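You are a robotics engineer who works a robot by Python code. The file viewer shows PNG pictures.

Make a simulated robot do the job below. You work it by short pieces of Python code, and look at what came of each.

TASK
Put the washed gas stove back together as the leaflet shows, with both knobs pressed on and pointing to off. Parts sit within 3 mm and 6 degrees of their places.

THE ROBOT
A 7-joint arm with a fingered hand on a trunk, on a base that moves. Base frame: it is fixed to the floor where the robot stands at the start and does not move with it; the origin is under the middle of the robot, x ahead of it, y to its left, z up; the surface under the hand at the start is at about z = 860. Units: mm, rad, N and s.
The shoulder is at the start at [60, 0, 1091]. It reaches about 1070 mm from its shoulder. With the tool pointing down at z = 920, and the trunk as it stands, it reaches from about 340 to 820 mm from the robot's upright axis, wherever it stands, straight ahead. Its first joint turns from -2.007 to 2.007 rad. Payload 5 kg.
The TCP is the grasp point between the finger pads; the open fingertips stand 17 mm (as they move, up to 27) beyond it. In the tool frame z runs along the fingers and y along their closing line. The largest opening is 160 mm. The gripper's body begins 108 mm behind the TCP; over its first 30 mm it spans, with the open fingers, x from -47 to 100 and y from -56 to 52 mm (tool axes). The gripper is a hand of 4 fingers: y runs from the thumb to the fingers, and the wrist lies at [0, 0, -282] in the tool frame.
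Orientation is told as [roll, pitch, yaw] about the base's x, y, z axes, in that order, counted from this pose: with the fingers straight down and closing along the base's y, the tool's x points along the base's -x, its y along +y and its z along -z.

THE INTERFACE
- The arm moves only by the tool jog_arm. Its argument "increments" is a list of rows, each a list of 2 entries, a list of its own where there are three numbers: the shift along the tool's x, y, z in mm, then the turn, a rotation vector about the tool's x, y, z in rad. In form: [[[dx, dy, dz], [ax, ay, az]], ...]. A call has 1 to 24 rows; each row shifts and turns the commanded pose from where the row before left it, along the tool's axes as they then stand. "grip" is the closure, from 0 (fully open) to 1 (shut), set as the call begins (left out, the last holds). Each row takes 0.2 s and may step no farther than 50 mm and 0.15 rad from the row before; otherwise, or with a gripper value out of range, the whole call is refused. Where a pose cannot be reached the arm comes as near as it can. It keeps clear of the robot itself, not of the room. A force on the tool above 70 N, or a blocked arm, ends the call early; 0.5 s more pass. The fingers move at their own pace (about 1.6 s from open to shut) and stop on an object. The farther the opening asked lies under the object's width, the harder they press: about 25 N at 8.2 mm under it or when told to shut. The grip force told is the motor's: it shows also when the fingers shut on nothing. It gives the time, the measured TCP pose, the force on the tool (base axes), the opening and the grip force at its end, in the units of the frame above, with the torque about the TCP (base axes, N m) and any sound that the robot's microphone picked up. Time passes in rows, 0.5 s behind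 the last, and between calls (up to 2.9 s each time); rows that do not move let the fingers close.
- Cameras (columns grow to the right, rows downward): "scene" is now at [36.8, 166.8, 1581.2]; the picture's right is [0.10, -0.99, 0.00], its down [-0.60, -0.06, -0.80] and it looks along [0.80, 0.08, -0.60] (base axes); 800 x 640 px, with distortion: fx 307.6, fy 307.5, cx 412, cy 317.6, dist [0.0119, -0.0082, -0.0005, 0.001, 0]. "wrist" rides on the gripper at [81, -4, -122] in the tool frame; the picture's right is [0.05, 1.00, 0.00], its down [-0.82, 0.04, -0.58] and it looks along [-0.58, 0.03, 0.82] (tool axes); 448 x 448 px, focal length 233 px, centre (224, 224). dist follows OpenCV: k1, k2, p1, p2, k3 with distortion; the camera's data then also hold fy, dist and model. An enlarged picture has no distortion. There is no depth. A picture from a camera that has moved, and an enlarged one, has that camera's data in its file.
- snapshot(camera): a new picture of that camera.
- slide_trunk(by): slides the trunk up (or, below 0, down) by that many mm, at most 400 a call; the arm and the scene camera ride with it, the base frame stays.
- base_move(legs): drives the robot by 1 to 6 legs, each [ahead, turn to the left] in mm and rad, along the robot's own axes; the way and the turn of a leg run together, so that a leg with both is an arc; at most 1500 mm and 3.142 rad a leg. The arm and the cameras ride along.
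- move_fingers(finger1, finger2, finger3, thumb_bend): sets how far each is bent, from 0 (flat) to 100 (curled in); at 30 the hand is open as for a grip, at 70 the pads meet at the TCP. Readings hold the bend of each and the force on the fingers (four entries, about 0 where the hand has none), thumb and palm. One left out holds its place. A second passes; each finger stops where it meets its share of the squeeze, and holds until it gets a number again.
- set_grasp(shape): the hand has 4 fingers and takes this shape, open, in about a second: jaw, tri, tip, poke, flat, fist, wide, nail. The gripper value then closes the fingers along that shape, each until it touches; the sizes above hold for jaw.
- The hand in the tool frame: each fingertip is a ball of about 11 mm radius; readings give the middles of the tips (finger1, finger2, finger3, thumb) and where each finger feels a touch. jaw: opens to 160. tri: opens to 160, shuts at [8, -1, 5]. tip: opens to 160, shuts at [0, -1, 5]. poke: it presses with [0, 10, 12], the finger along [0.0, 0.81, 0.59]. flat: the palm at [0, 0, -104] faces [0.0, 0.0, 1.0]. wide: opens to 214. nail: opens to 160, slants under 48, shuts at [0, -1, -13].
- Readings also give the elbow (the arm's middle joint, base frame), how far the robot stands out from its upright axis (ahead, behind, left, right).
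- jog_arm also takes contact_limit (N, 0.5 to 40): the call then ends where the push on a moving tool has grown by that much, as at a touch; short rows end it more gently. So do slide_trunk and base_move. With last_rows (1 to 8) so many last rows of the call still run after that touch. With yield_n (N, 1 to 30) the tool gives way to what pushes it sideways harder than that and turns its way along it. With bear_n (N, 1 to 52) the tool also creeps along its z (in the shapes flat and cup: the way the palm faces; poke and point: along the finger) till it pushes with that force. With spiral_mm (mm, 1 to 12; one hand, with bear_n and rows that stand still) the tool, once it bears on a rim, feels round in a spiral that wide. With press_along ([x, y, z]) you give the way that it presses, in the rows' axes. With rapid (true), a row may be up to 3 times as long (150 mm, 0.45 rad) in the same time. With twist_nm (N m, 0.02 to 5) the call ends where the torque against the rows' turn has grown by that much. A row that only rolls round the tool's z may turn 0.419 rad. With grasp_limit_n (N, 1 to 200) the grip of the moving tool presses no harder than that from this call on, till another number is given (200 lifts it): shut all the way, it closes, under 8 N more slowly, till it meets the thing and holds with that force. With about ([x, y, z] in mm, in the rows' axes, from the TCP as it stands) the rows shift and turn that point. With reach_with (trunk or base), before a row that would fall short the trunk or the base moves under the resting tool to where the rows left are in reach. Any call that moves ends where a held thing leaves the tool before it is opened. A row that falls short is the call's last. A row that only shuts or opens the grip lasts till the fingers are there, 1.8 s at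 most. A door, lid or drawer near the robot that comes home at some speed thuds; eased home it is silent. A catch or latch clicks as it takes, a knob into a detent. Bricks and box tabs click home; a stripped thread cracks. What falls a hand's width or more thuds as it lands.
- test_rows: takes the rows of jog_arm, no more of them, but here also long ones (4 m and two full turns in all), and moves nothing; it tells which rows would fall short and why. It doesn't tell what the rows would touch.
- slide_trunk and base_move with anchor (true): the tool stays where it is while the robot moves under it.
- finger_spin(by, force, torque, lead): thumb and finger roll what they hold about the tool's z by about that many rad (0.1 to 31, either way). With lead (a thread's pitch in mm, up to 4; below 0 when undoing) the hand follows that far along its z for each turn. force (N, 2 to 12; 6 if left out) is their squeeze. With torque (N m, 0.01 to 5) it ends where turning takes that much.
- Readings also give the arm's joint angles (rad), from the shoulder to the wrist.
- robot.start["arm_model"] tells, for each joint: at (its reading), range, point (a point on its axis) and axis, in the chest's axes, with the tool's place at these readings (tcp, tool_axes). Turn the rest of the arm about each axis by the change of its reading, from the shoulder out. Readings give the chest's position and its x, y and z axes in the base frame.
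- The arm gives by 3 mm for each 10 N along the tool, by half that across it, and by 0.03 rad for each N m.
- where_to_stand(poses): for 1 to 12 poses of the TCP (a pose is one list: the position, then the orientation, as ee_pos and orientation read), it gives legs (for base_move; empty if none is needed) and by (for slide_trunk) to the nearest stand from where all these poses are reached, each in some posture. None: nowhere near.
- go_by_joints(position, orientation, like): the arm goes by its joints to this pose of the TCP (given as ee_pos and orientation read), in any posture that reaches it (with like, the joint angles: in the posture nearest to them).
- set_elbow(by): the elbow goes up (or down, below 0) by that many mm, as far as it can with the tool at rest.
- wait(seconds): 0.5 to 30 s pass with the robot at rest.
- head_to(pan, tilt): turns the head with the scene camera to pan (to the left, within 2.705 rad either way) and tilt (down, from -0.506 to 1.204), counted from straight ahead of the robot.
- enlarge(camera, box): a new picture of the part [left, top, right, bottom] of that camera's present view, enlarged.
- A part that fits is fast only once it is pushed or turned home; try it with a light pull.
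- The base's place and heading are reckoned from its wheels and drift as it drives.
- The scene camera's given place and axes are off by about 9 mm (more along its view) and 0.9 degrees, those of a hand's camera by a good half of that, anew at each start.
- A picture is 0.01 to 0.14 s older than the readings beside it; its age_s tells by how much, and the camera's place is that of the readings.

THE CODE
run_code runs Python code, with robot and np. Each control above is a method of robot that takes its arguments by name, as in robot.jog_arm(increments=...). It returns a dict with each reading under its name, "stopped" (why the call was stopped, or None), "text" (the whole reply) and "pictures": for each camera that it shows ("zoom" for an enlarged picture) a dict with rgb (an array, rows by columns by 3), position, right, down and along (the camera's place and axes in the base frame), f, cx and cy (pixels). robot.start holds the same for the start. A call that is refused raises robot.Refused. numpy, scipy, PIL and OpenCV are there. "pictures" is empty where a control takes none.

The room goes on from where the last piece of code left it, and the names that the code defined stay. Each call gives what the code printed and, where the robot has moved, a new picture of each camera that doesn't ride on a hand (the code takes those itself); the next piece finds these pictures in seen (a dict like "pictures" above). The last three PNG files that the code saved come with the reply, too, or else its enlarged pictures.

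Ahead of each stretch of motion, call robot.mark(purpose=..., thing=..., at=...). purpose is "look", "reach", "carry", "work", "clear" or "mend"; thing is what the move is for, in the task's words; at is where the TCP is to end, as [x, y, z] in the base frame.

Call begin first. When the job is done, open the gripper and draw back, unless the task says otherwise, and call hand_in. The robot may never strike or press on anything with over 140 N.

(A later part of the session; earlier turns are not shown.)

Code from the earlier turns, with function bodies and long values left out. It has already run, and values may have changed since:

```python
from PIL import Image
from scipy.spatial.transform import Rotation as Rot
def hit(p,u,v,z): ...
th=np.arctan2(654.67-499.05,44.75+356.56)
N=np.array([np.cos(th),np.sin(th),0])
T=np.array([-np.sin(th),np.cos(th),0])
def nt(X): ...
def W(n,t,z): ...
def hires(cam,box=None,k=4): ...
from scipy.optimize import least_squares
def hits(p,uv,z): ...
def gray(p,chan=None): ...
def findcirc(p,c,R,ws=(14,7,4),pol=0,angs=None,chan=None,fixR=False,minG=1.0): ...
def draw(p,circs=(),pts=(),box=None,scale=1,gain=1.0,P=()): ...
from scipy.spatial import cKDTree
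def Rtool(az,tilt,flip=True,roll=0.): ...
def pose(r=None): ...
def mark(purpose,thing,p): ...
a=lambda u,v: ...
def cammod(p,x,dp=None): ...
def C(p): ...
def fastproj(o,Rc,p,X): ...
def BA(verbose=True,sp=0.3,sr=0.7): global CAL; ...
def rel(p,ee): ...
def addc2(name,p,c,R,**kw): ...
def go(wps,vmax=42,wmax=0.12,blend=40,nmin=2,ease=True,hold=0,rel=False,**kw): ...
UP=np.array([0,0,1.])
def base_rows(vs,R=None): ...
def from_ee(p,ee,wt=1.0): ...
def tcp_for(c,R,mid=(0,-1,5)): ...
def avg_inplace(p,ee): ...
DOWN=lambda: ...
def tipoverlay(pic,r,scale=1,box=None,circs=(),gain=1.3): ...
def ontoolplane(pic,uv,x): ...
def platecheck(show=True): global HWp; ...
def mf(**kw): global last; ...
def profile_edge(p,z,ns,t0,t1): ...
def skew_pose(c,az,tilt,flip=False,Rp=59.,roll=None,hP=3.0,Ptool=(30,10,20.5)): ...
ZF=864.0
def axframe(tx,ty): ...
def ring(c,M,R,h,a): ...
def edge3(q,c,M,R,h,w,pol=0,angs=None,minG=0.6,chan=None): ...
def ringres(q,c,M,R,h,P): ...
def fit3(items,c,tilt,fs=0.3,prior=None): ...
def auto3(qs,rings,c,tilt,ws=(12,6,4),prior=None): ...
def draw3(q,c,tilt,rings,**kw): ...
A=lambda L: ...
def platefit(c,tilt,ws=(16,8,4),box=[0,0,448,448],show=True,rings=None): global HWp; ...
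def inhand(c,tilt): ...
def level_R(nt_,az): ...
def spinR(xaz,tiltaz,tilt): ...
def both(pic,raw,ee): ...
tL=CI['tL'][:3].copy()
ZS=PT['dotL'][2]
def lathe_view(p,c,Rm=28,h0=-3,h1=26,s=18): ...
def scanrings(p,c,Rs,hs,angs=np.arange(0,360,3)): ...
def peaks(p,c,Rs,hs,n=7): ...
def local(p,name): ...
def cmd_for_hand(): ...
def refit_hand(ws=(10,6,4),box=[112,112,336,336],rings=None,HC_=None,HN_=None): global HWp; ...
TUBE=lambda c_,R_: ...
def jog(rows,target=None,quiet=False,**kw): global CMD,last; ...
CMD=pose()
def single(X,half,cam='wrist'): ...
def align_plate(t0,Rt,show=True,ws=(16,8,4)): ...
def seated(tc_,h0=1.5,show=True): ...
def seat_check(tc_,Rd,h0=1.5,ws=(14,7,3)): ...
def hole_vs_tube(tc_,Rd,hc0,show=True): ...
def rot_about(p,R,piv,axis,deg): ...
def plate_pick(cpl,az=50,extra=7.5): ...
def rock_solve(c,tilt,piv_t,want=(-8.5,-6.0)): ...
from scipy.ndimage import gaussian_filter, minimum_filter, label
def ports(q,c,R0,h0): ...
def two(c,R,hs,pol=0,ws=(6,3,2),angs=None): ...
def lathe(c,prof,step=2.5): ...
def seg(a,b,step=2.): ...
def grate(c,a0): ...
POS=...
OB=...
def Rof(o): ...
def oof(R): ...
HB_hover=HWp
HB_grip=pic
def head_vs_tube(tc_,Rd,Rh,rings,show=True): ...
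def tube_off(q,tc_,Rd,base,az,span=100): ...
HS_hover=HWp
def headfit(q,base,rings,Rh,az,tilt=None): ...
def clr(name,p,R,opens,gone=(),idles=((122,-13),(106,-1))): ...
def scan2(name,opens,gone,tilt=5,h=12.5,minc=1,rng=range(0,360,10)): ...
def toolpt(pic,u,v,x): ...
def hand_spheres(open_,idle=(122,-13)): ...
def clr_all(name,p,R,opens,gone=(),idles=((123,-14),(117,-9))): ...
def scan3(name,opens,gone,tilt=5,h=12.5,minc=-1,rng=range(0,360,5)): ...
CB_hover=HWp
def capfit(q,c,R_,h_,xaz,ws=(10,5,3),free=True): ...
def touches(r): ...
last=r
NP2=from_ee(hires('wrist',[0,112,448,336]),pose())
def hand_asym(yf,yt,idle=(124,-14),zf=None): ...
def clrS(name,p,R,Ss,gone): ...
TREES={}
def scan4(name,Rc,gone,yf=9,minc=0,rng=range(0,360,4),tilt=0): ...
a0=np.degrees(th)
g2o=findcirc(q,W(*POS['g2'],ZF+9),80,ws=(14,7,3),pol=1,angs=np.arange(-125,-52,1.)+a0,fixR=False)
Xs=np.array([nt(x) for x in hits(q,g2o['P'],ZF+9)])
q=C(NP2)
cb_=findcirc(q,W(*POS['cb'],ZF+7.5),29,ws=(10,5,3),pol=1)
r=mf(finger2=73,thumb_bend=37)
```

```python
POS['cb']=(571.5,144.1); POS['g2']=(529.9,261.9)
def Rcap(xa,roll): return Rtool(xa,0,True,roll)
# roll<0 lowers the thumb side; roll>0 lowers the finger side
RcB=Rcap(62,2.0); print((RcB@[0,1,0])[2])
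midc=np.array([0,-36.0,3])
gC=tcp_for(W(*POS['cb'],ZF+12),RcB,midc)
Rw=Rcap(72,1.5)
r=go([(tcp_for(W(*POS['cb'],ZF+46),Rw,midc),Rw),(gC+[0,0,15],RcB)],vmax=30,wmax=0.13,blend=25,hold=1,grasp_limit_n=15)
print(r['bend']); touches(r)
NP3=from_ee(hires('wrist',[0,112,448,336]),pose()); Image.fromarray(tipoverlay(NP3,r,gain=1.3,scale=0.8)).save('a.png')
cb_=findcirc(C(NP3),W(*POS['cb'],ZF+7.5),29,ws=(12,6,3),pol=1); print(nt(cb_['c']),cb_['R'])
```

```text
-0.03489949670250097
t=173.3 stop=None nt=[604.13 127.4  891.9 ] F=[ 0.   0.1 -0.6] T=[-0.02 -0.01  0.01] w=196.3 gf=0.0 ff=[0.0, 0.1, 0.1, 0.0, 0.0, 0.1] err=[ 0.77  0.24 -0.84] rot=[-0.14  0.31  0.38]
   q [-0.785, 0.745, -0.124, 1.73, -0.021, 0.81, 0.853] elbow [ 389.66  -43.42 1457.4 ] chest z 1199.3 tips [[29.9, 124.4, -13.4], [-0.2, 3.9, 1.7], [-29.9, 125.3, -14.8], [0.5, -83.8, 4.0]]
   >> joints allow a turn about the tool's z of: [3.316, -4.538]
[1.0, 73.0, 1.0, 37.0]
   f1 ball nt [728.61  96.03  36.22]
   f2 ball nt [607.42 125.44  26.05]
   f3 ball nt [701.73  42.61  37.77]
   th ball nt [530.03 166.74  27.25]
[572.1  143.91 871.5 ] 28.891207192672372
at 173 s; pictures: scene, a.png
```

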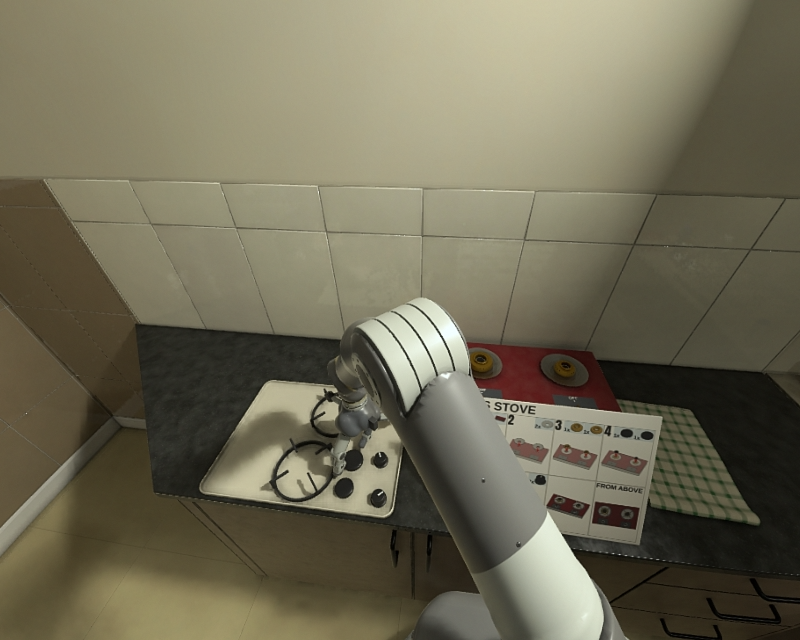

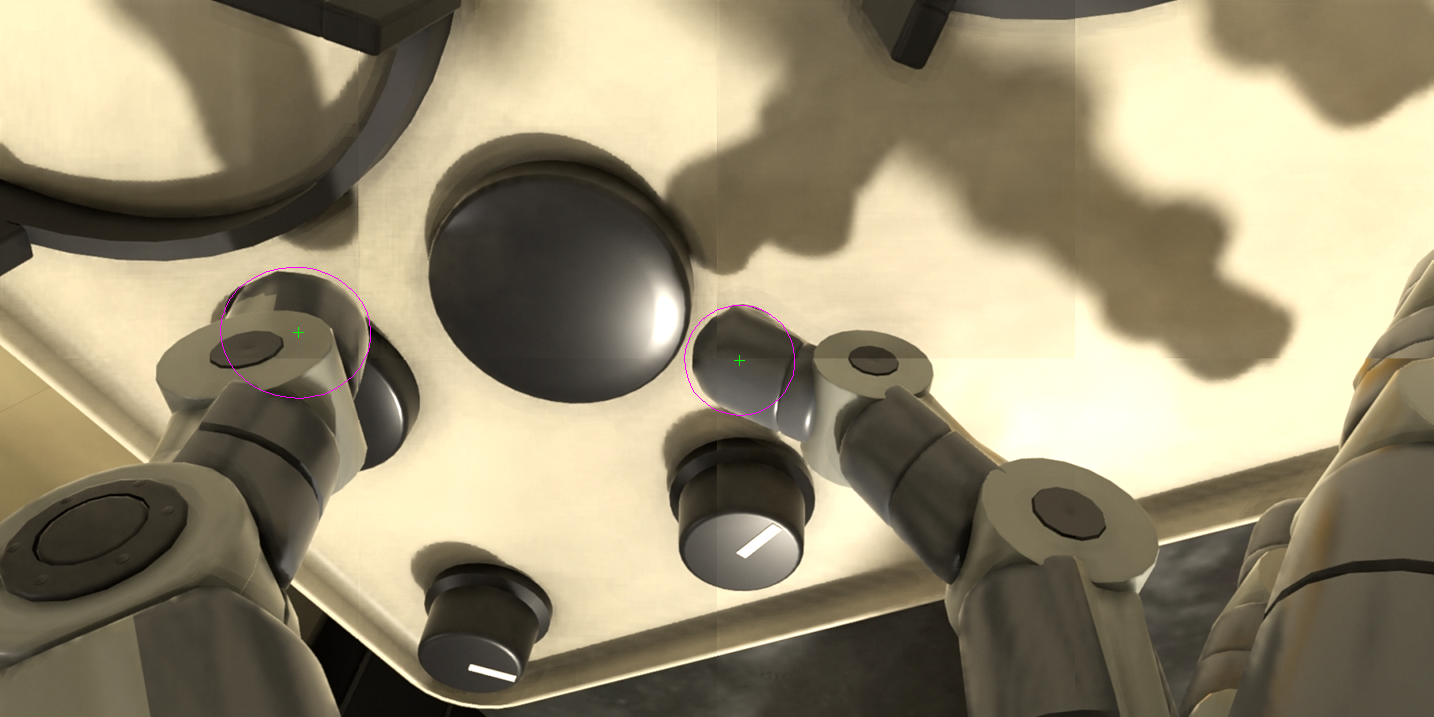

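```python
pA,RA=pose(); ey=RA@np.array([0,1.,0]); ey[2]=0; ex=RA@np.array([1.,0,0])
tips=np.array([pA+RA@np.array(r['fingertips'][i]) for i in (1,3)]); dx=(cb_['c']-tips.mean(0))@ex; print('x off',dx)
d=ey*1.5+ex*dx*[1,1,0]
r=jog(base_rows([d+[0,0,-4],[0,0,-4],[0,0,-3],[0,0,-1.5]]+[[0,0,-0.7]]*8),contact_limit=3.5)
touches(r)
NP3=from_ee(hires('wrist',[56,112,280,336]),pose()); Image.fromarray(tipoverlay(NP3,r,gain=1.3)).save('a.png')
cb_=findcirc(C(NP3),W(*POS['cb'],ZF+7.5),29,ws=(12,6,3),pol=1); pA,RA=pose(); print(nt(cb_['c']),cb_['R'],'in tool',RA.T@(cb_['c']-pA))
```

```text
x off -0.30624241606903563
t=176.3 stop=stopped in row 12: the force on the tool changed by as much as was asked; the commanded pose now lies on the row's line, as far along as the tool got nt=[604.78 127.14 877.8 ] F=[ 0.1 -0.1  2.8] T=[-0.01  0.01  0.03] w=196.2 gf=0.7 ff=[0.0, 2.3, 0.0, 0.0, 0.0, 0.1]
   q [-0.778, 0.775, -0.119, 1.723, -0.009, 0.784, 0.853] elbow [ 401.04  -39.25 1445.6 ] chest z 1199.3 tips [[29.9, 124.4, -13.4], [-0.2, 3.9, 1.7], [-29.9, 125.3, -14.8], [0.1, -84.0, 3.2]]
   >> touch: [-, [0.3, -0.2, 13.5], -, -]
   >> joints allow a turn about the tool's z of: [3.316, -4.538]
   >> stopped in row 12: the force on the tool changed by as much as was asked; the commanded pose now lies on the row's line, as far along as the tool got
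   f1 ball nt [729.36  96.14  22.03]
   f2 ball nt [608.08 125.2   11.94] touch h 0.3 d [ 0.5 -4.1 11.8]
   f3 ball nt [702.64  42.63  23.51]
   th ball nt [530.23 165.99  14.05]
[570.7  143.69 871.5 ] 29.066399252381395 in tool [ -1.01 -37.58   7.85]
at 176 s; pictures: scene, a.png
```

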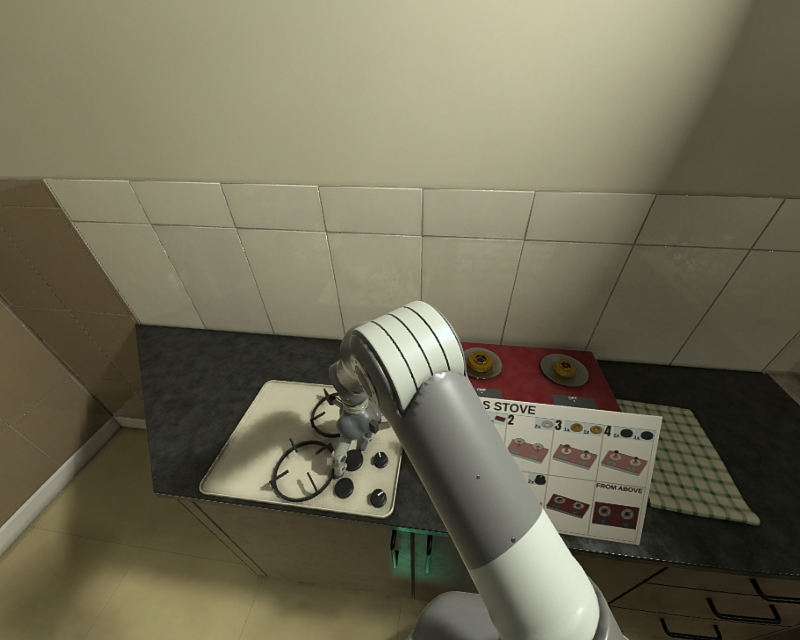

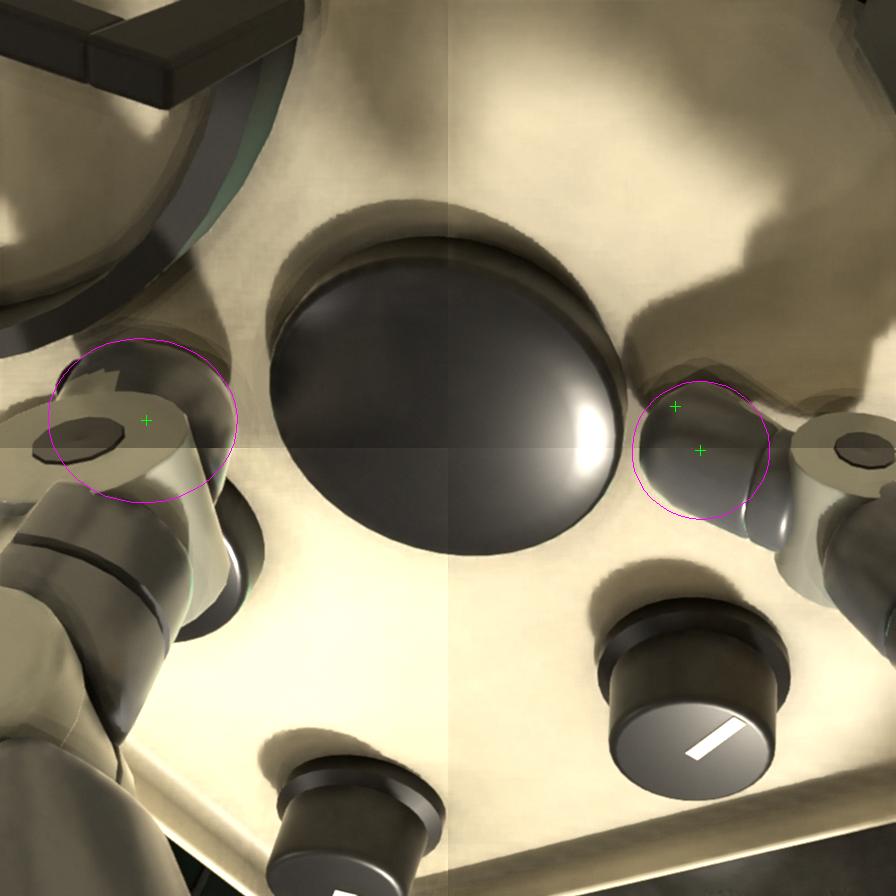

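```python
r=jog([[[-0.6,0,0.3],[-0.021,0,0]]]); touches(r)
if r['finger forces'][4]<3.0:
    r=mf(thumb_bend=47); touches(r)
NP3=from_ee(hires('wrist',[56,112,280,336]),pose()); Image.fromarray(tipoverlay(NP3,r,gain=1.3)).save('a.png')
cb_=findcirc(C(NP3),W(*POS['cb'],ZF+7.5),29,ws=(20,8,3),pol=1); pA,RA=pose(); print(nt(cb_['c']),cb_['R'],'in tool',RA.T@(cb_['c']-pA))
```

```text
t=177.0 stop=None nt=[605.34 125.53 879.  ] F=[0.9 0.9 3.2] T=[0.01 0.06 0.  ] w=196.5 gf=1.0 ff=[0.0, 2.7, 0.1, 0.0, 0.5, 0.0]
   q [-0.796, 0.77, -0.131, 1.735, -0.012, 0.764, 0.873] elbow [ 395.11  -38.77 1446.3 ] chest z 1199.3 tips [[29.9, 124.4, -13.4], [0.1, 4.8, 2.1], [-29.9, 125.3, -14.8], [0.3, -85.1, 3.9]]
   >> touch: [-, [-1.3, 1.2, 14.4], -, [0.0, -84.0, 15.8]]
   >> joints allow a turn about the tool's z of: [3.316, -4.538]
   f1 ball nt [729.74  94.59  25.69]
   f2 ball nt [609.6  123.43  12.8 ] touch h 0.6 d [-1.4 -3.6 12.3]
   f3 ball nt [703.    41.09  27.01]
   th ball nt [529.9  165.06  12.97] touch h 1.1 d [-0.3  1.1 11.9]
t=178.3 stop=None nt=[603.53 128.06 879.2 ] F=[-4.1 -0.9  7.7] T=[-0.01  0.06  0.02] w=175.3 gf=12.0 ff=[0.1, 13.4, 0.0, 0.0, 10.5, 0.1]
   q [-0.794, 0.766, -0.127, 1.735, -0.01, 0.768, 0.869] elbow [ 394.53  -38.33 1453.4 ] chest z 1199.2 tips [[29.9, 124.4, -13.4], [-0.6, 7.3, 4.1], [-29.9, 125.3, -14.8], [-0.1, -62.6, 5.5]]
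   >> mean force: [-1.48, 0.41, 4.46]
   >> touch: [-, [0.4, 2.0, 10.0], -, [-0.8, -54.9, 9.6]]
   bend [1.0, 72.0, 1.0, 48.0]
   f1 ball nt [728.06  97.33  25.02]
   f2 ball nt [609.63 124.23  10.89] touch h 5.1 d [ 1.  -5.3  5.9]
   f3 ball nt [701.43  43.77  26.33]
   th ball nt [547.75 156.78  11.52] touch h 7.2 d [-0.7  7.7  4.1]
[572.76 145.21 871.5 ] 27.71173781097923 in tool [  1.1  -34.96   8.72]
at 178 s; pictures: scene, a.png
```

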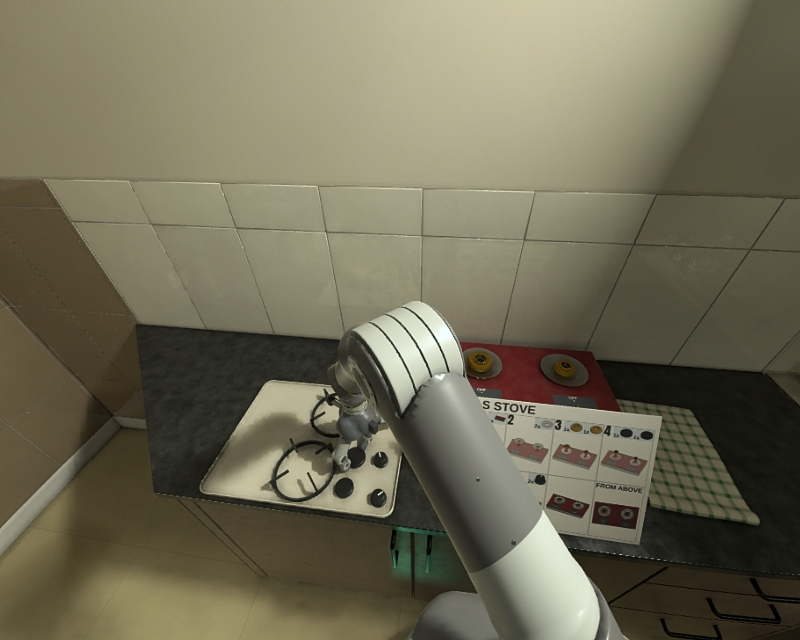

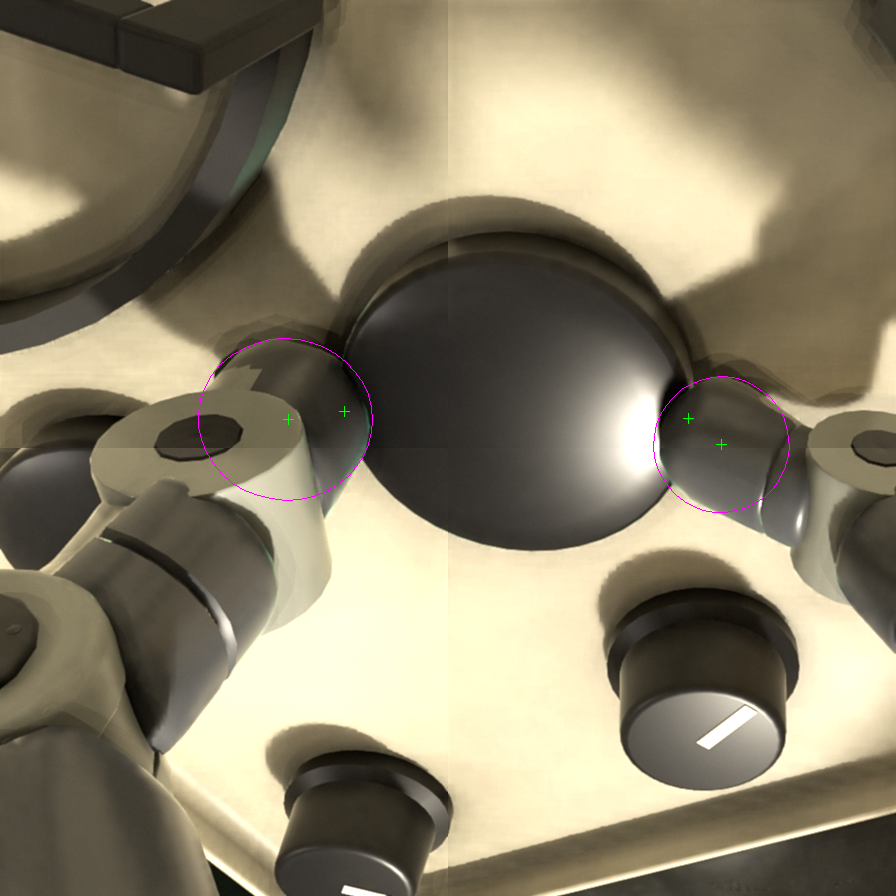

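```python
mark('carry','big cap',np.array([tL[0],tL[1],ZS+23+15]))
CMD=(pose()[0]+[0,0,-1.5],CMD[1])
r=jog(base_rows([[0,0,d] for d in (1,1.5,2,3,5,7,5)])); touches(r)
NP3=from_ee(hires('wrist',[56,112,280,336]),pose()); Image.fromarray(tipoverlay(NP3,r,gain=1.3)).save('a.png')
```

```text
t=180.2 stop=None nt=[605.66 124.98 901.4 ] F=[ 0.1  0.3 -0.9] T=[-0.03 -0.04 -0.02] w=168.7 gf=6.5 ff=[0.0, 7.1, 0.0, 0.0, 6.4, 0.1]
   q [-0.805, 0.724, -0.14, 1.742, -0.033, 0.808, 0.869] elbow [ 385.77  -44.59 1462.3 ] chest z 1199.1 tips [[29.9, 124.4, -13.4], [-0.4, 11.1, 4.4], [-29.9, 125.3, -14.8], [0.5, -57.3, 3.4]]
   >> touch: [-, [0.7, 8.4, 16.7], -, [0.4, -49.0, 5.9]]
   >> joints allow a turn about the tool's z of: [3.316, -4.538]
   f1 ball nt [730.02  93.91  48.21]
   f2 ball nt [615.24 119.55  32.77] touch h 20.5 d [ 1.1 -2.7 12.3]
   f3 ball nt [703.22  40.44  49.54]
   th ball nt [555.02 151.92  35.2 ] touch h 32.5 d [-0.1  8.3  2.5]
at 180 s; pictures: scene, a.png
```

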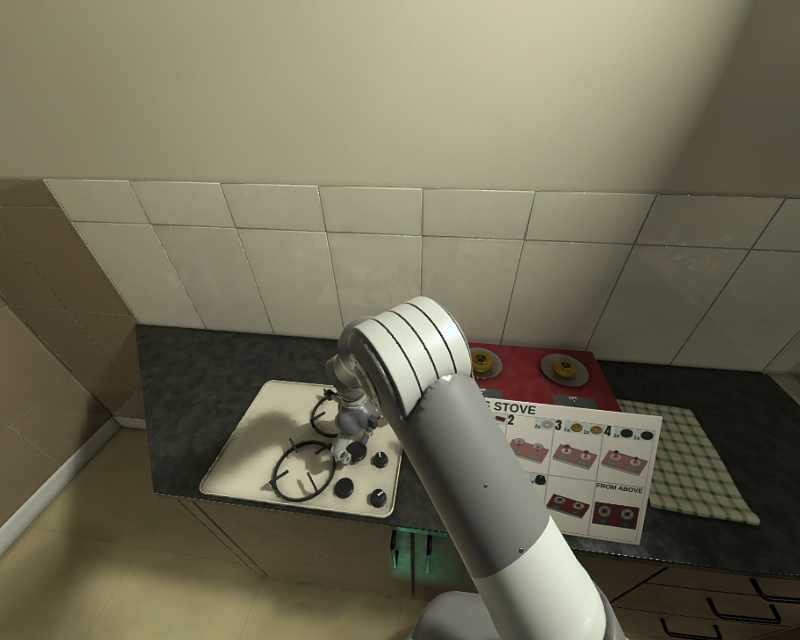

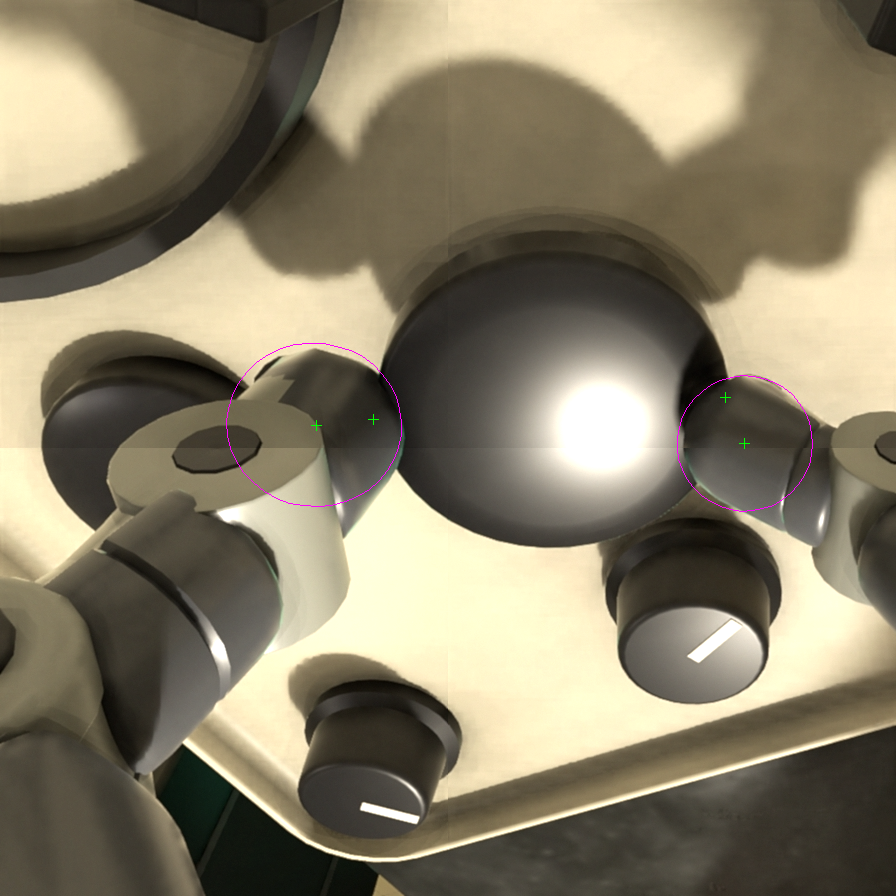

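```python
def cap_inhand(c0_tool,n0_tool,Rc,show=True,ws=(20,10,5,3),half=None):
    """c0: middle of the ring at the top of the wall, in the tool frame"""
    p_,R_=pose(); c=p_+R_@np.array(c0_tool,float); nrm=R_@np.array(n0_tool,float); nrm/=np.linalg.norm(nrm)
    pic=single(c,half or Rc+9); q=C(pic)
    t0=np.cross(UP,nrm)[:2]; tilt=t0/max(1e-9,np.linalg.norm(t0))*np.arccos(nrm[2])
    d=q['position']-c; a0=np.degrees(np.arctan2(d[1],d[0])); ya=np.degrees(np.arctan2(R_[1,1],R_[0,1]))
    an=np.array([a for a in np.arange(0,360,2.) if abs(np.cos(np.radians(a-ya)))<np.cos(np.radians(32))])
    for w in ws:
        M=axframe(*tilt); items=[(q,Rc,0,edge3(q,c,M,Rc,0,w,0 if w<6 else 1,angs=an,minG=0.3))]
        c,tilt,res=fit3(items,c,tilt)
    M=axframe(*tilt); ct,nt_=R_.T@(c-p_),R_.T@M[:,2]
    print('ring',nt(c),'tilt',np.degrees(np.linalg.norm(tilt)).round(1),'in tool',ct,nt_.round(3).tolist(),'res',np.median(np.abs(res)).round(2))
    if show: Image.fromarray(draw3(q,c,tilt,[(Rc,0),(Rc,-7.5)],scale=2.2,gain=2.0)).save('a.png')
    return ct,nt_,q,items
ct,nn,q,items=cap_inhand([0.5,-21,13],[0,0.17,-0.985],29.0)
Image.fromarray(draw(q,P=[items[0][3]],scale=2.2,gain=2.0)).save('b.png')
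```

```text
ring [588.01 134.15 891.8 ] tilt 8.4 in tool [ -0.03 -19.68  10.01] [0.006, 0.125, -0.992] res 0.04
at 180 s; pictures: a.png, b.png
```

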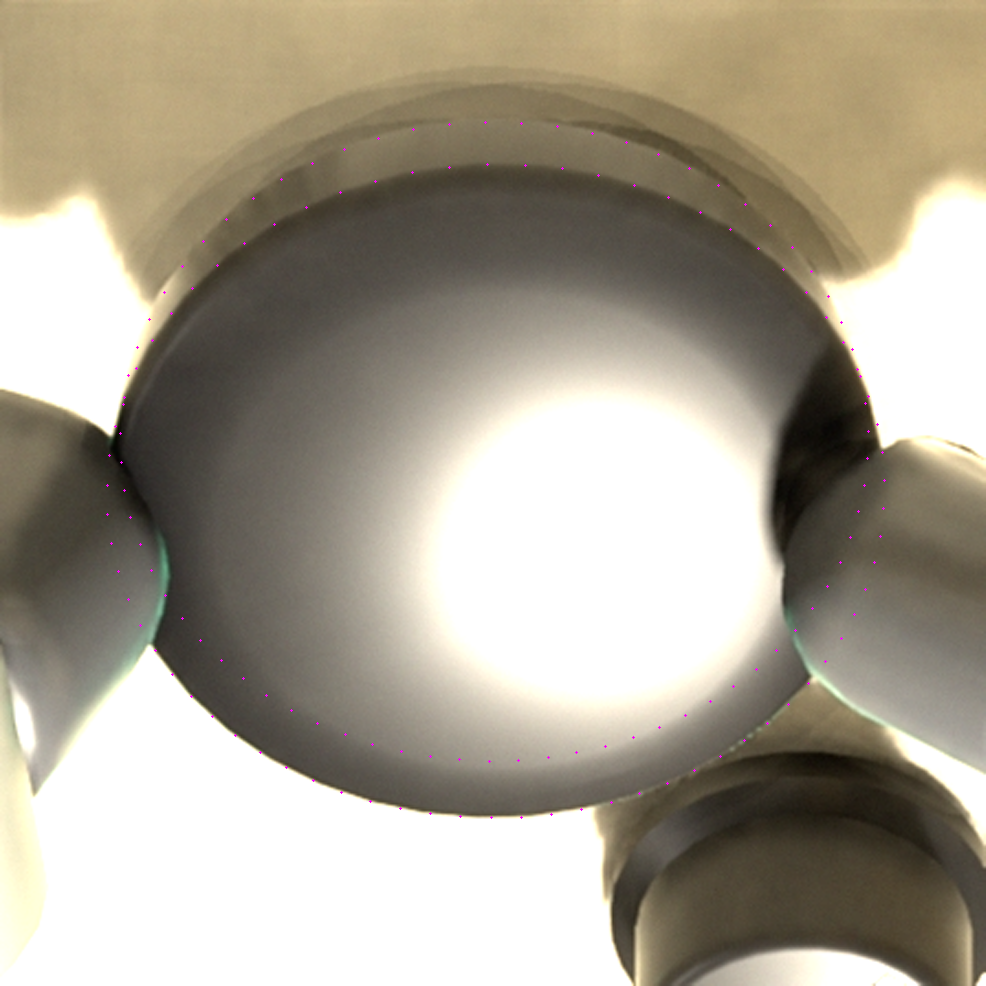

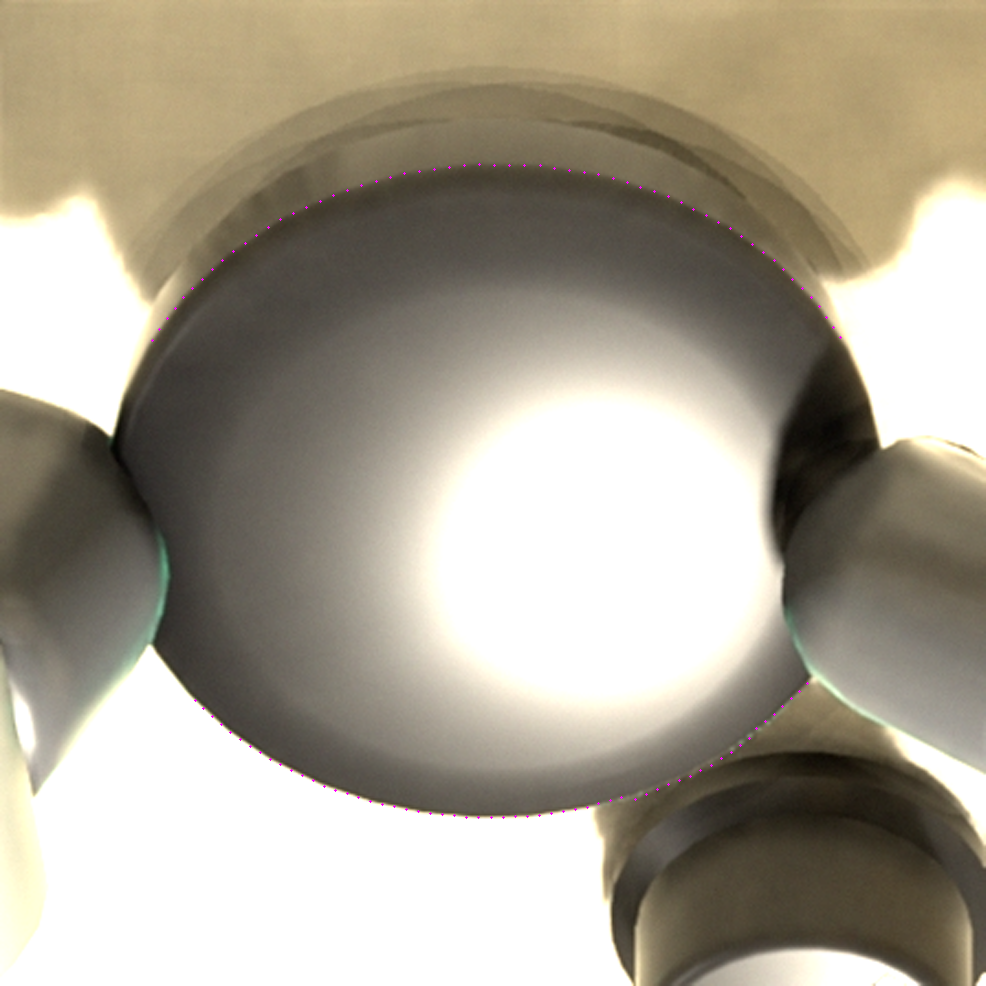

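```python
HN=nn/np.linalg.norm(nn); HC=ct-7.5*HN   # middle of the cap's foot
pA,RA=pose()
R1_=level_R(HN,52); RpC=level_R(HN,25)
hov=tcp_for([tL[0],tL[1],ZS+28+7],RpC,HC)
wps=[(tcp_for(W(640,105,945),R1_,HC),R1_),(tcp_for(W(790,-10,992),level_R(HN,38),HC),level_R(HN,38)),(hov+W(-10,14,20),RpC),(hov,RpC)]
r=go(wps,vmax=30,wmax=0.1,blend=45,hold=1); touches(r)
ct,nn,q,items=cap_inhand(ct,nn,29.0,ws=(12,6,3),half=50)
```

```text
t=184.8 stop=None nt=[ 928.76 -218.15  984.6 ] F=[-1.1  0.1 -0.4] T=[-0.02 -0.01  0.01] w=168.8 gf=6.2 ff=[0.1, 6.5, 0.0, 0.1, 6.3, 0.0] err=[-1.79 -0.28  0.99] rot=[-0.12 -0.1  -0.1 ]
   q [-0.244, 1.018, -0.405, 0.981, -0.133, 1.342, 0.731] elbow [ 533.11 -172.19 1371.9 ] chest z 1199.1 tips [[29.9, 124.4, -13.4], [-0.4, 11.1, 4.4], [-29.9, 125.3, -14.8], [0.5, -57.3, 3.4]]
   >> touch: [-, [1.3, 8.3, 15.7], -, [-0.4, -47.3, 6.6]]
   >> joints allow a turn about the tool's z of: [2.793, -4.014]
   f1 ball nt [1006.95 -315.99  149.95]
   f2 ball nt [ 933.28 -228.8   117.65] touch h 106.1 d [ 1.7 -2.8 11.3]
   f3 ball nt [ 953.01 -341.82  151.09]
   th ball nt [ 905.52 -166.76  109.92] touch h 108.0 d [-0.9 10.   3.2]
ring [ 921.44 -201.5   972.61] tilt 1.0 in tool [  0.3  -19.56   9.57] [-0.011, 0.134, -0.991] res 0.09
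at 185 s; pictures: scene, a.png
```

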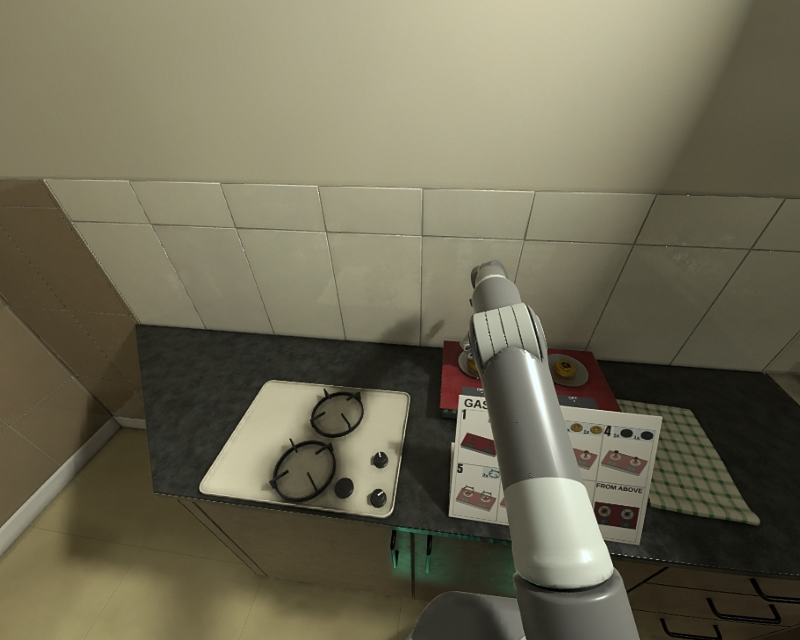

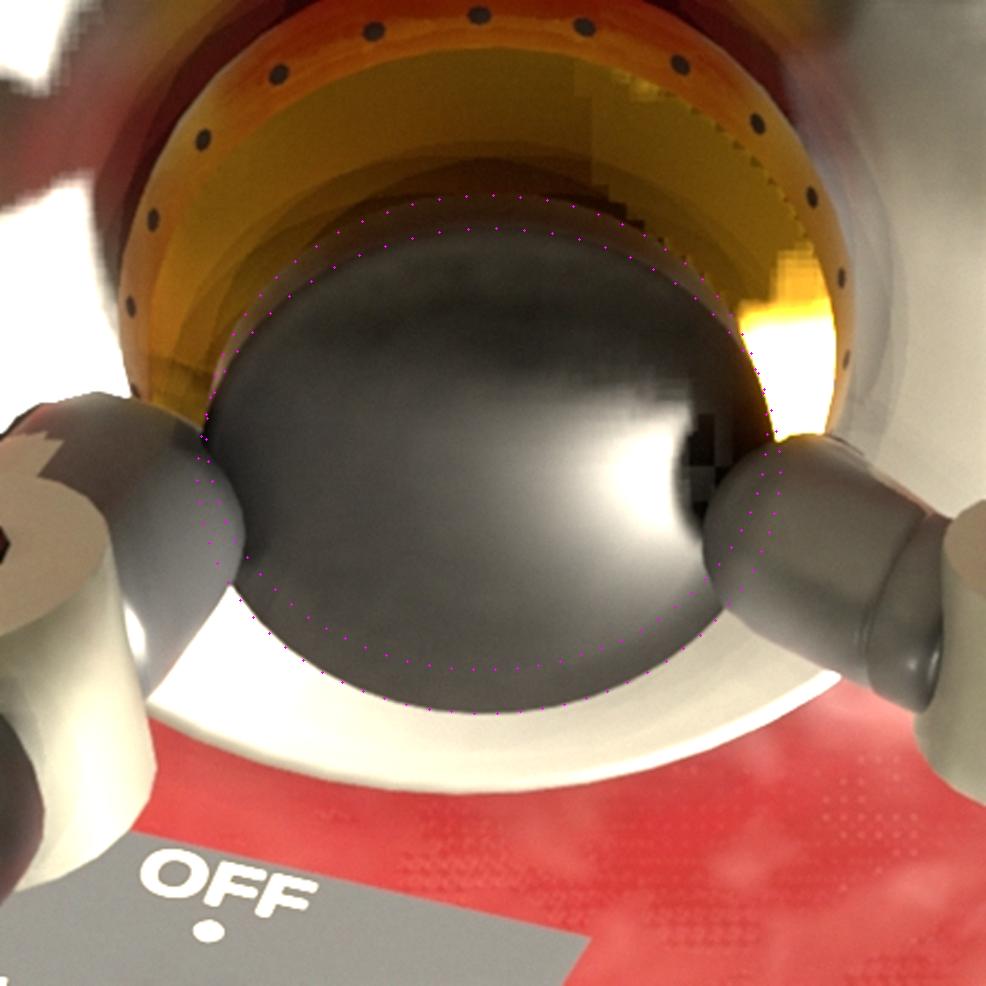

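```python
def head_seen(q,tc_,Rs,xaz,span=85):
    a0=xaz+np.degrees(th); an=np.arange(a0-span,a0+span,2.)
    f=findcirc(q,[tc_[0],tc_[1],ZS+23],Rs,ws=(9,5,3),angs=an,minG=0.15,chan=1,pol=-1)
    f2=findcirc(q,f['c'],Rs,ws=(3,2),angs=an,minG=0.15,chan=1,pol=-1,fixR=True)
    o=q['position']; c3=o+(f['c']-o)*Rs/f['R']
    print('shoulder',nt(f['c']),round(f['R'],2),round(f['rms'],2),f['n'],'| fixR',nt(f2['c']),round(f2['rms'],2),'| scaled',nt(c3))
    return f,f2,c3
pA,RA=pose()
pic=single(np.array([tL[0],tL[1],ZS+23]),46); q=C(pic)
f,f2,c3=head_seen(q,tL,37.85,25)
foot=pA+RA@(ct-7.5*nn); foot0=pA+RA@HC; print('cap foot',nt(foot),nt(foot0))
Image.fromarray(draw(q,P=[f['P']],scale=2.2,gain=1.6)).save('a.png')
```

```text
Traceback (most recent call last):
  File "code126", line 4, in head_seen
    f=findcirc(q,[tc_[0],tc_[1],ZS+23],Rs,ws=(9,5,3),angs=an,minG=0.15,chan=1,pol=-1)
  File "code11", line 42, in findcirc
    P=edgepts(p,c,R,w,pol,angs,chan,minG); c,R,res=fitcirc(p,P,c[2],R if fixR else None)
  File "code11", line 22, in edgepts
    s=np.arange(-w,w+.01,0.25); g=gray(p,chan); P=[]
                                  ~~~~^^^^^^^^
  File "code11", line 15, in gray
    g=im.mean(2) if chan is None else im@np.array(chan,np.float32)
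                                      ~~^~~~~~~~~~~~~~~~~~~~~~~~~~
ValueError: matmul: Input operand 1 does not have enough dimensions (has 0, gufunc core with signature (n?,k),(k,m?)->(n?,m?) requires 1)
at 185 s; pictures: 726_zoom.png
```

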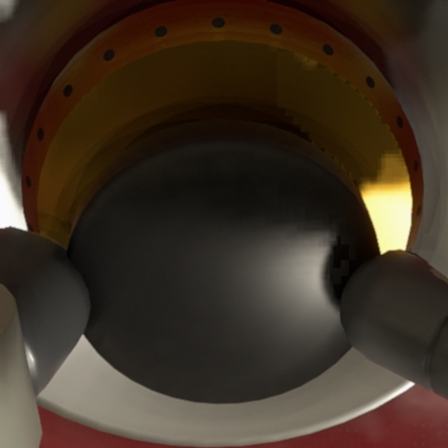

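```python
def find_ports(q,base,Rp,hp,xaz,span=100,tol=2.0):
    g=gray(q,(1,0,0)); s=q['f']/np.linalg.norm(q['position']-base)   # px per mm
    d=gaussian_filter(g,0.4*s)/(gaussian_filter(g,1.3*s)+3); m=(d==minimum_filter(d,int(3*s)))&(d<0.86); P=[]
    for v,u in zip(*np.nonzero(m)):
        X=hit(q,u+.5,v+.5,base[2]+hp)-base; a=np.degrees(np.arctan2(X@T,X@N))
        if abs(np.hypot(X[0],X[1])-Rp)<tol and abs((a-xaz+180)%360-180)<span:
            k=int(1.6*s); sub=g[v-k:v+k+1,u-k:u+k+1]
            if sub.shape!=(2*k+1,2*k+1): continue
            lo=g[v,u]; hi=np.median(sub); w=np.clip((0.5*(lo+hi)-sub)/(0.1*(hi-lo)+1e-6)+.5,0,1); yy,xx=np.mgrid[-k:k+1,-k:k+1]; w=w*(xx**2+yy**2<(1.25*s)**2)
            P.append([u+.5+(w*xx).sum()/w.sum(),v+.5+(w*yy).sum()/w.sum()])
    return np.array(P)
def port_res(q,P,base,Rp,hp,ph):
    X=hits(q,P,base[2]+hp)[:,:2]-base[:2]; a=np.arctan2(X[:,1],X[:,0]); k=np.round((a-ph)/np.radians(15)); a2=ph+k*np.radians(15)
    return (X-Rp*np.c_[np.cos(a2),np.sin(a2)]).ravel()
def phase(q,P,base,hp):
    X=hits(q,P,base[2]+hp)[:,:2]-base[:2]; return np.angle(np.exp(24j*np.arctan2(X[:,1],X[:,0])).sum())/24
def port_cal(pic,base0,Rh,Rp,hp,xaz):
    q=C(pic); top=findcirc(q,base0+[0,0,23],Rh,ws=(16,8,4)); o=q['position']; base=o+(top['c']-o)*Rh/top['R']-[0,0,23]
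    P=find_ports(q,base,Rp,hp,xaz,85); s_=least_squares(lambda x:port_res(q,P,base,*x),[Rp,hp,phase(q,P,base,hp)],loss='cauchy',f_scale=0.1)
    print('ports',len(P),s_.x.round(2),np.median(np.abs(s_.fun)).round(3),'base',nt(base)); return s_.x[:2]
PORT_B=port_cal(HB_grip,W(745.7,88,ZF),18.55,39.5,14,42); port_cal(HB_hover,W(747.7,87.6,ZF),18.55,39.5,14,42)
PORT_S=port_cal(HS_hover,W(647.8,85,ZF),14.6,30,14,30)
def head_by_ports(q,tc_,PR,xaz):
    base=np.array([tc_[0],tc_[1],ZS+5]); P=find_ports(q,base,*PR,xaz,88,3.0)
    s_=least_squares(lambda x:port_res(q,P,x[:3],*PR,x[3]),np.r_[base,phase(q,P,base,PR[1])],loss='cauchy',f_scale=0.15,x_scale=[1,1,1,.03])
    s2=least_squares(lambda x:port_res(q,P,np.r_[x[:2],base[2]],*PR,x[2]),np.r_[s_.x[:2],s_.x[3]],loss='cauchy',f_scale=0.15,x_scale=[1,1,.03])
    print('head base',nt(s_.x[:3]),len(P),np.median(np.abs(s_.fun)).round(3),'| at known height',nt(np.r_[s2.x[:2],base[2]]),np.median(np.abs(s2.fun)).round(3)); return s_.x[:3],P
pic=single(np.array([tL[0],tL[1],ZS+19]),48); q=C(pic)
hb_,P=head_by_ports(q,tL,PORT_B,25)
pA,RA=pose(); foot=pA+RA@(ct-7.5*nn); foot0=pA+RA@HC; print('cap foot',nt(foot),nt(foot0))
Image.fromarray(draw(q,P=[P],scale=2.2,gain=1.6)).save('a.png')
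```

```text
ports 13 [40.01 15.18  0.12] 0.028 base [745.78  88.05 864.13]
ports 13 [39.97 15.3   0.13] 0.033 base [747.81  87.77 864.73]
ports 19 [28.3  10.34 -0.13] 0.608 base [650.66  86.8  880.79]
head base [ 922.8  -202.07  933.52] 19 0.031 | at known height [ 922.86 -202.04  933.72] 0.048
cap foot [ 921.54 -201.41  965.12] [ 921.12 -201.6   964.66]
at 185 s; pictures: a.png
```

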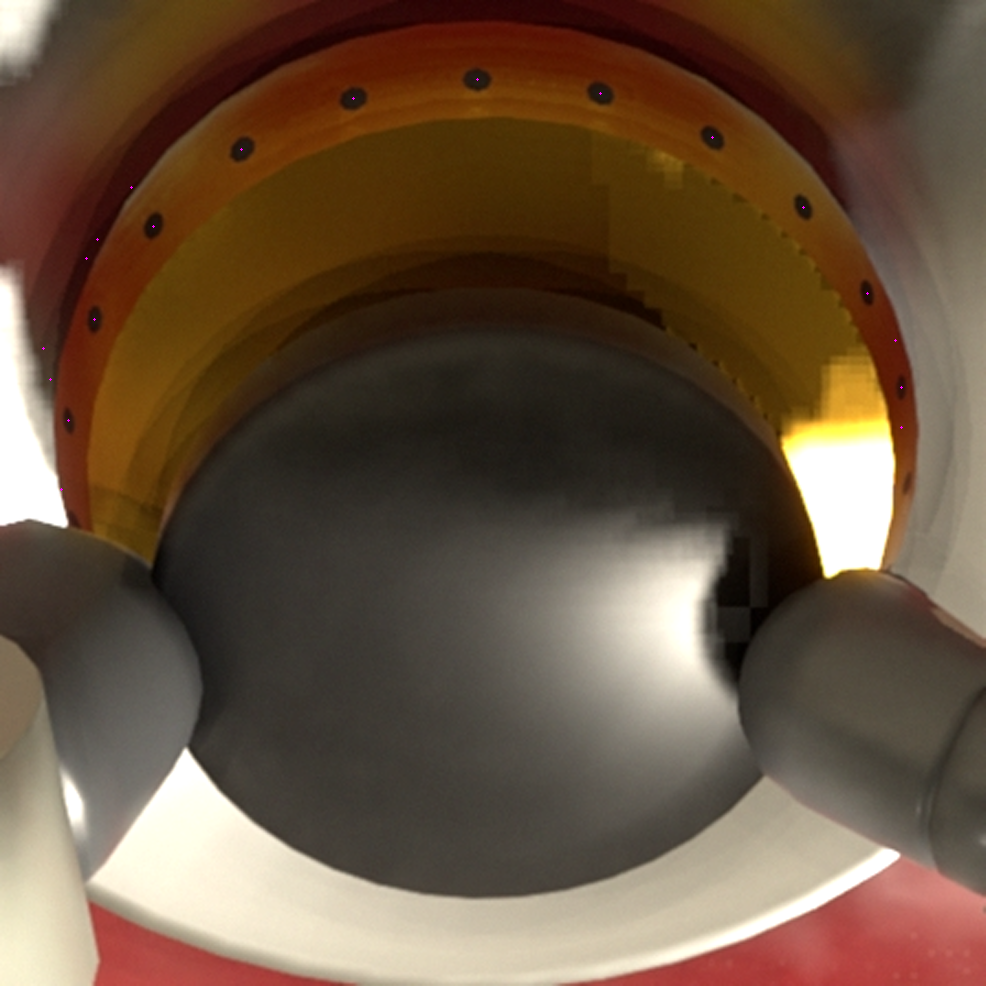

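```python
HN=(HN+nn)/np.linalg.norm(HN+nn); HC=0.5*(HC+ct-7.5*nn)
def cap_pose(foot,xa,dip):
    Rl=level_R(HN,xa); ax=Rl@np.array([1.,0,0]); ax[2]=0; ax/=np.linalg.norm(ax)
    R_=Rot.from_rotvec(ax*np.radians(dip)).as_matrix()@Rl
    return tcp_for(foot,R_,HC),R_
pt,Rt=cap_pose([hb_[0],hb_[1],959.8],25,4.0); print((Rt@[0,1,0])[2],(RA@[0,1,0])[2])
r=go([(pt,Rt)],rel=True,nmin=3,hold=1)
pic=single(np.array([tL[0],tL[1],ZS+19]),48); q=C(pic)
hb_,P=head_by_ports(q,tL,PORT_B,25)
ct,nn,q2,items=cap_inhand(ct,nn,29.0,ws=(8,5,3),half=50)
pA,RA=pose(); foot=pA+RA@(ct-7.5*nn); foot0=pA+RA@HC; print('cap foot',nt(foot),nt(foot0))
```

```text
0.05982240650575627 0.12764846317934594
t=185.7 stop=None nt=[ 931.31 -220.42  978.4 ] F=[-0.6 -0.4 -1. ] T=[ 0.02  0.03 -0.02] w=168.8 gf=6.4 ff=[0.0, 6.6, 0.0, 0.0, 6.4, 0.0] err=[ 0.35 -0.62  0.17] rot=[-0.15  0.13 -0.05]
   q [-0.19, 1.059, -0.372, 0.901, -0.124, 1.429, 0.667] elbow [ 545.33 -188.52 1355.9 ] chest z 1199.1 tips [[29.9, 124.4, -13.4], [-0.4, 11.1, 4.4], [-29.9, 125.3, -14.8], [0.5, -57.3, 3.4]]
   >> touch: [-, [1.1, 7.9, 16.4], -, [-0.2, -48.4, 5.8]]
   >> joints allow a turn about the tool's z of: [2.793, -4.014]
head base [ 923.07 -202.66  933.7 ] 19 0.029 | at known height [ 923.08 -202.66  933.72] 0.032
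ring [ 923.49 -203.18  967.81] tilt 4.4 in tool [  0.26 -19.54   9.44] [-0.019, 0.134, -0.991] res 0.11
cap foot [ 923.34 -202.62  960.33] [ 923.11 -202.71  959.97]
at 186 s; pictures: scene, a.png
```

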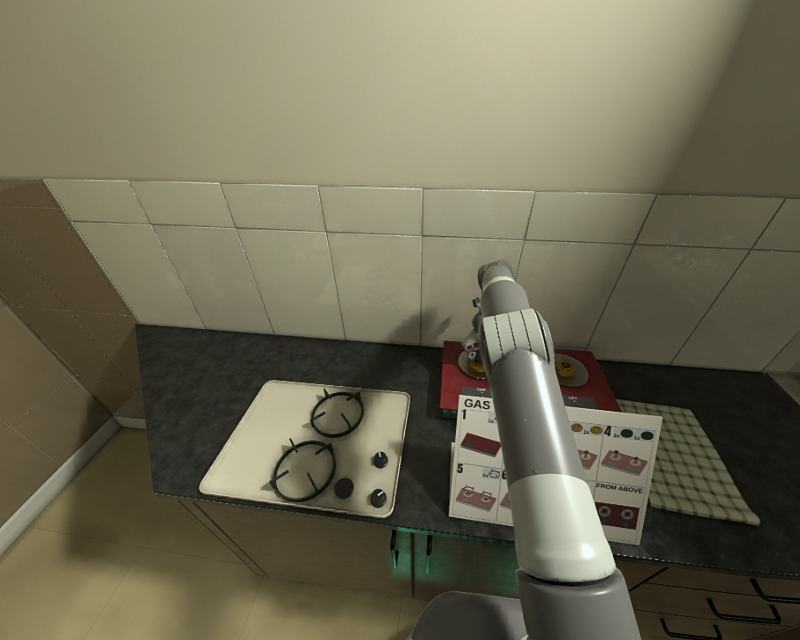

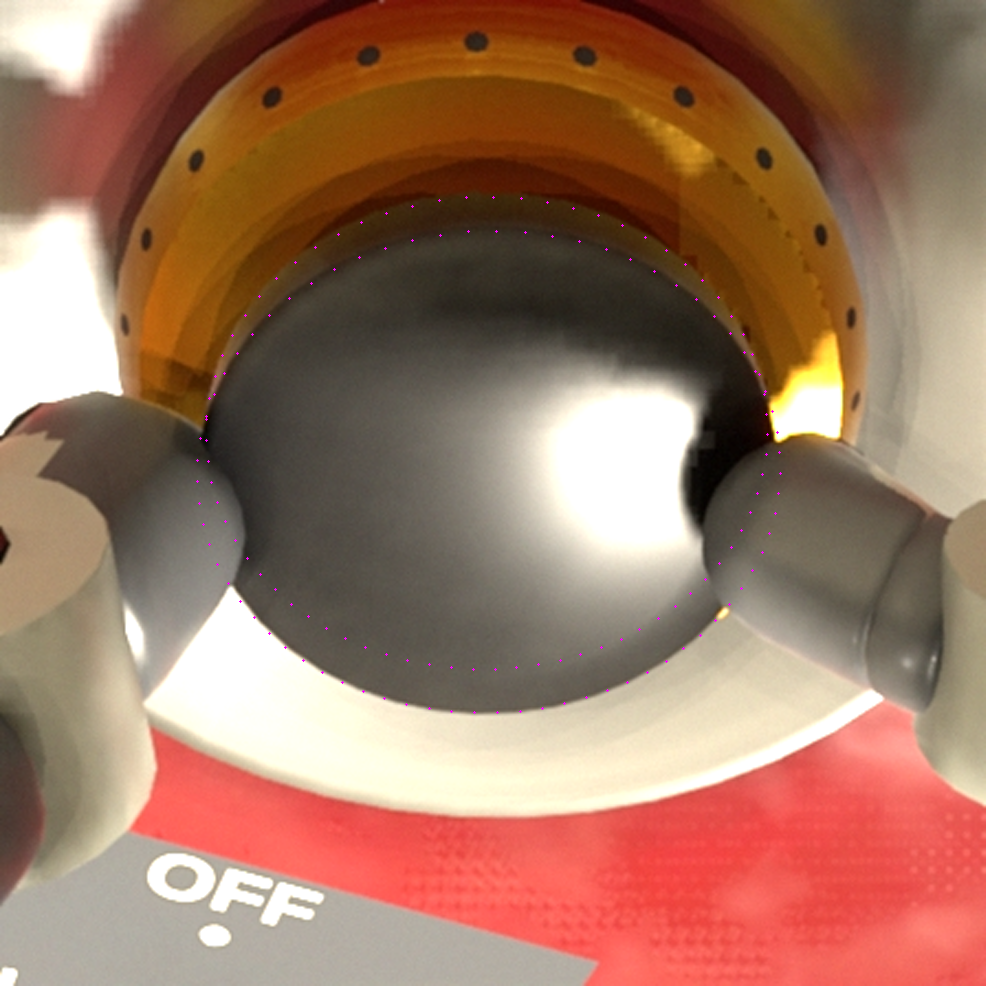

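```python
r=jog(base_rows([[0,0,-1.5]]*2+[[0,0,-0.8]]*8),contact_limit=2.0); touches(r)
pic=single(np.array([tL[0],tL[1],ZS+19]),48); q=C(pic)
hb_,P=head_by_ports(q,tL,PORT_B,25)
ct,nn,q2,items=cap_inhand(ct,nn,29.0,ws=(10,5,3),half=50)
pA,RA=pose(); foot=pA+RA@(ct-7.5*nn); print('cap foot',nt(foot),'rel. head',nt(foot-hb_))
```

```text
t=188.0 stop=stopped in row 9: the force on the tool changed by as much as was asked; the commanded pose now lies on the row's line, as far along as the tool got nt=[ 931.57 -219.45  972.  ] F=[-0.1 -0.2  0.5] T=[0.01 0.   0.02] w=168.8 gf=6.3 ff=[0.0, 7.0, 0.1, 0.0, 6.6, 0.0]
   q [-0.19, 1.07, -0.37, 0.899, -0.119, 1.417, 0.672] elbow [ 546.37 -184.74 1351.9 ] chest z 1199.1 tips [[29.9, 124.4, -13.4], [-0.4, 11.1, 4.4], [-29.9, 125.3, -14.8], [0.5, -57.3, 3.4]]
   >> touch: [-, [1.4, 8.2, 15.8], -, [-0.7, -48.0, 6.2]]
   >> joints allow a turn about the tool's z of: [2.793, -4.014]
   >> stopped in row 9: the force on the tool changed by as much as was asked; the commanded pose now lies on the row's line, as far along as the tool got
   f1 ball nt [1010.82 -318.65  128.72]
   f2 ball nt [ 935.99 -229.91  104.28] touch h 92.7 d [ 1.8 -2.9 11.4]
   f3 ball nt [ 956.96 -344.62  130.41]
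   th ball nt [ 907.95 -167.59  101.17] touch h 98.9 d [-1.2  9.3  2.8]
head base [ 922.84 -202.02  934.12] 17 0.026 | at known height [ 922.69 -202.07  933.72] 0.066
ring [ 923.2  -202.62  960.37] tilt 4.9 in tool [ -0.45 -19.46  10.48] [0.009, 0.144, -0.99] res 0.07
cap foot [ 922.84 -202.09  952.9 ] rel. head [ 0.   -0.07 18.79]
at 188 s; pictures: scene, a.png
```

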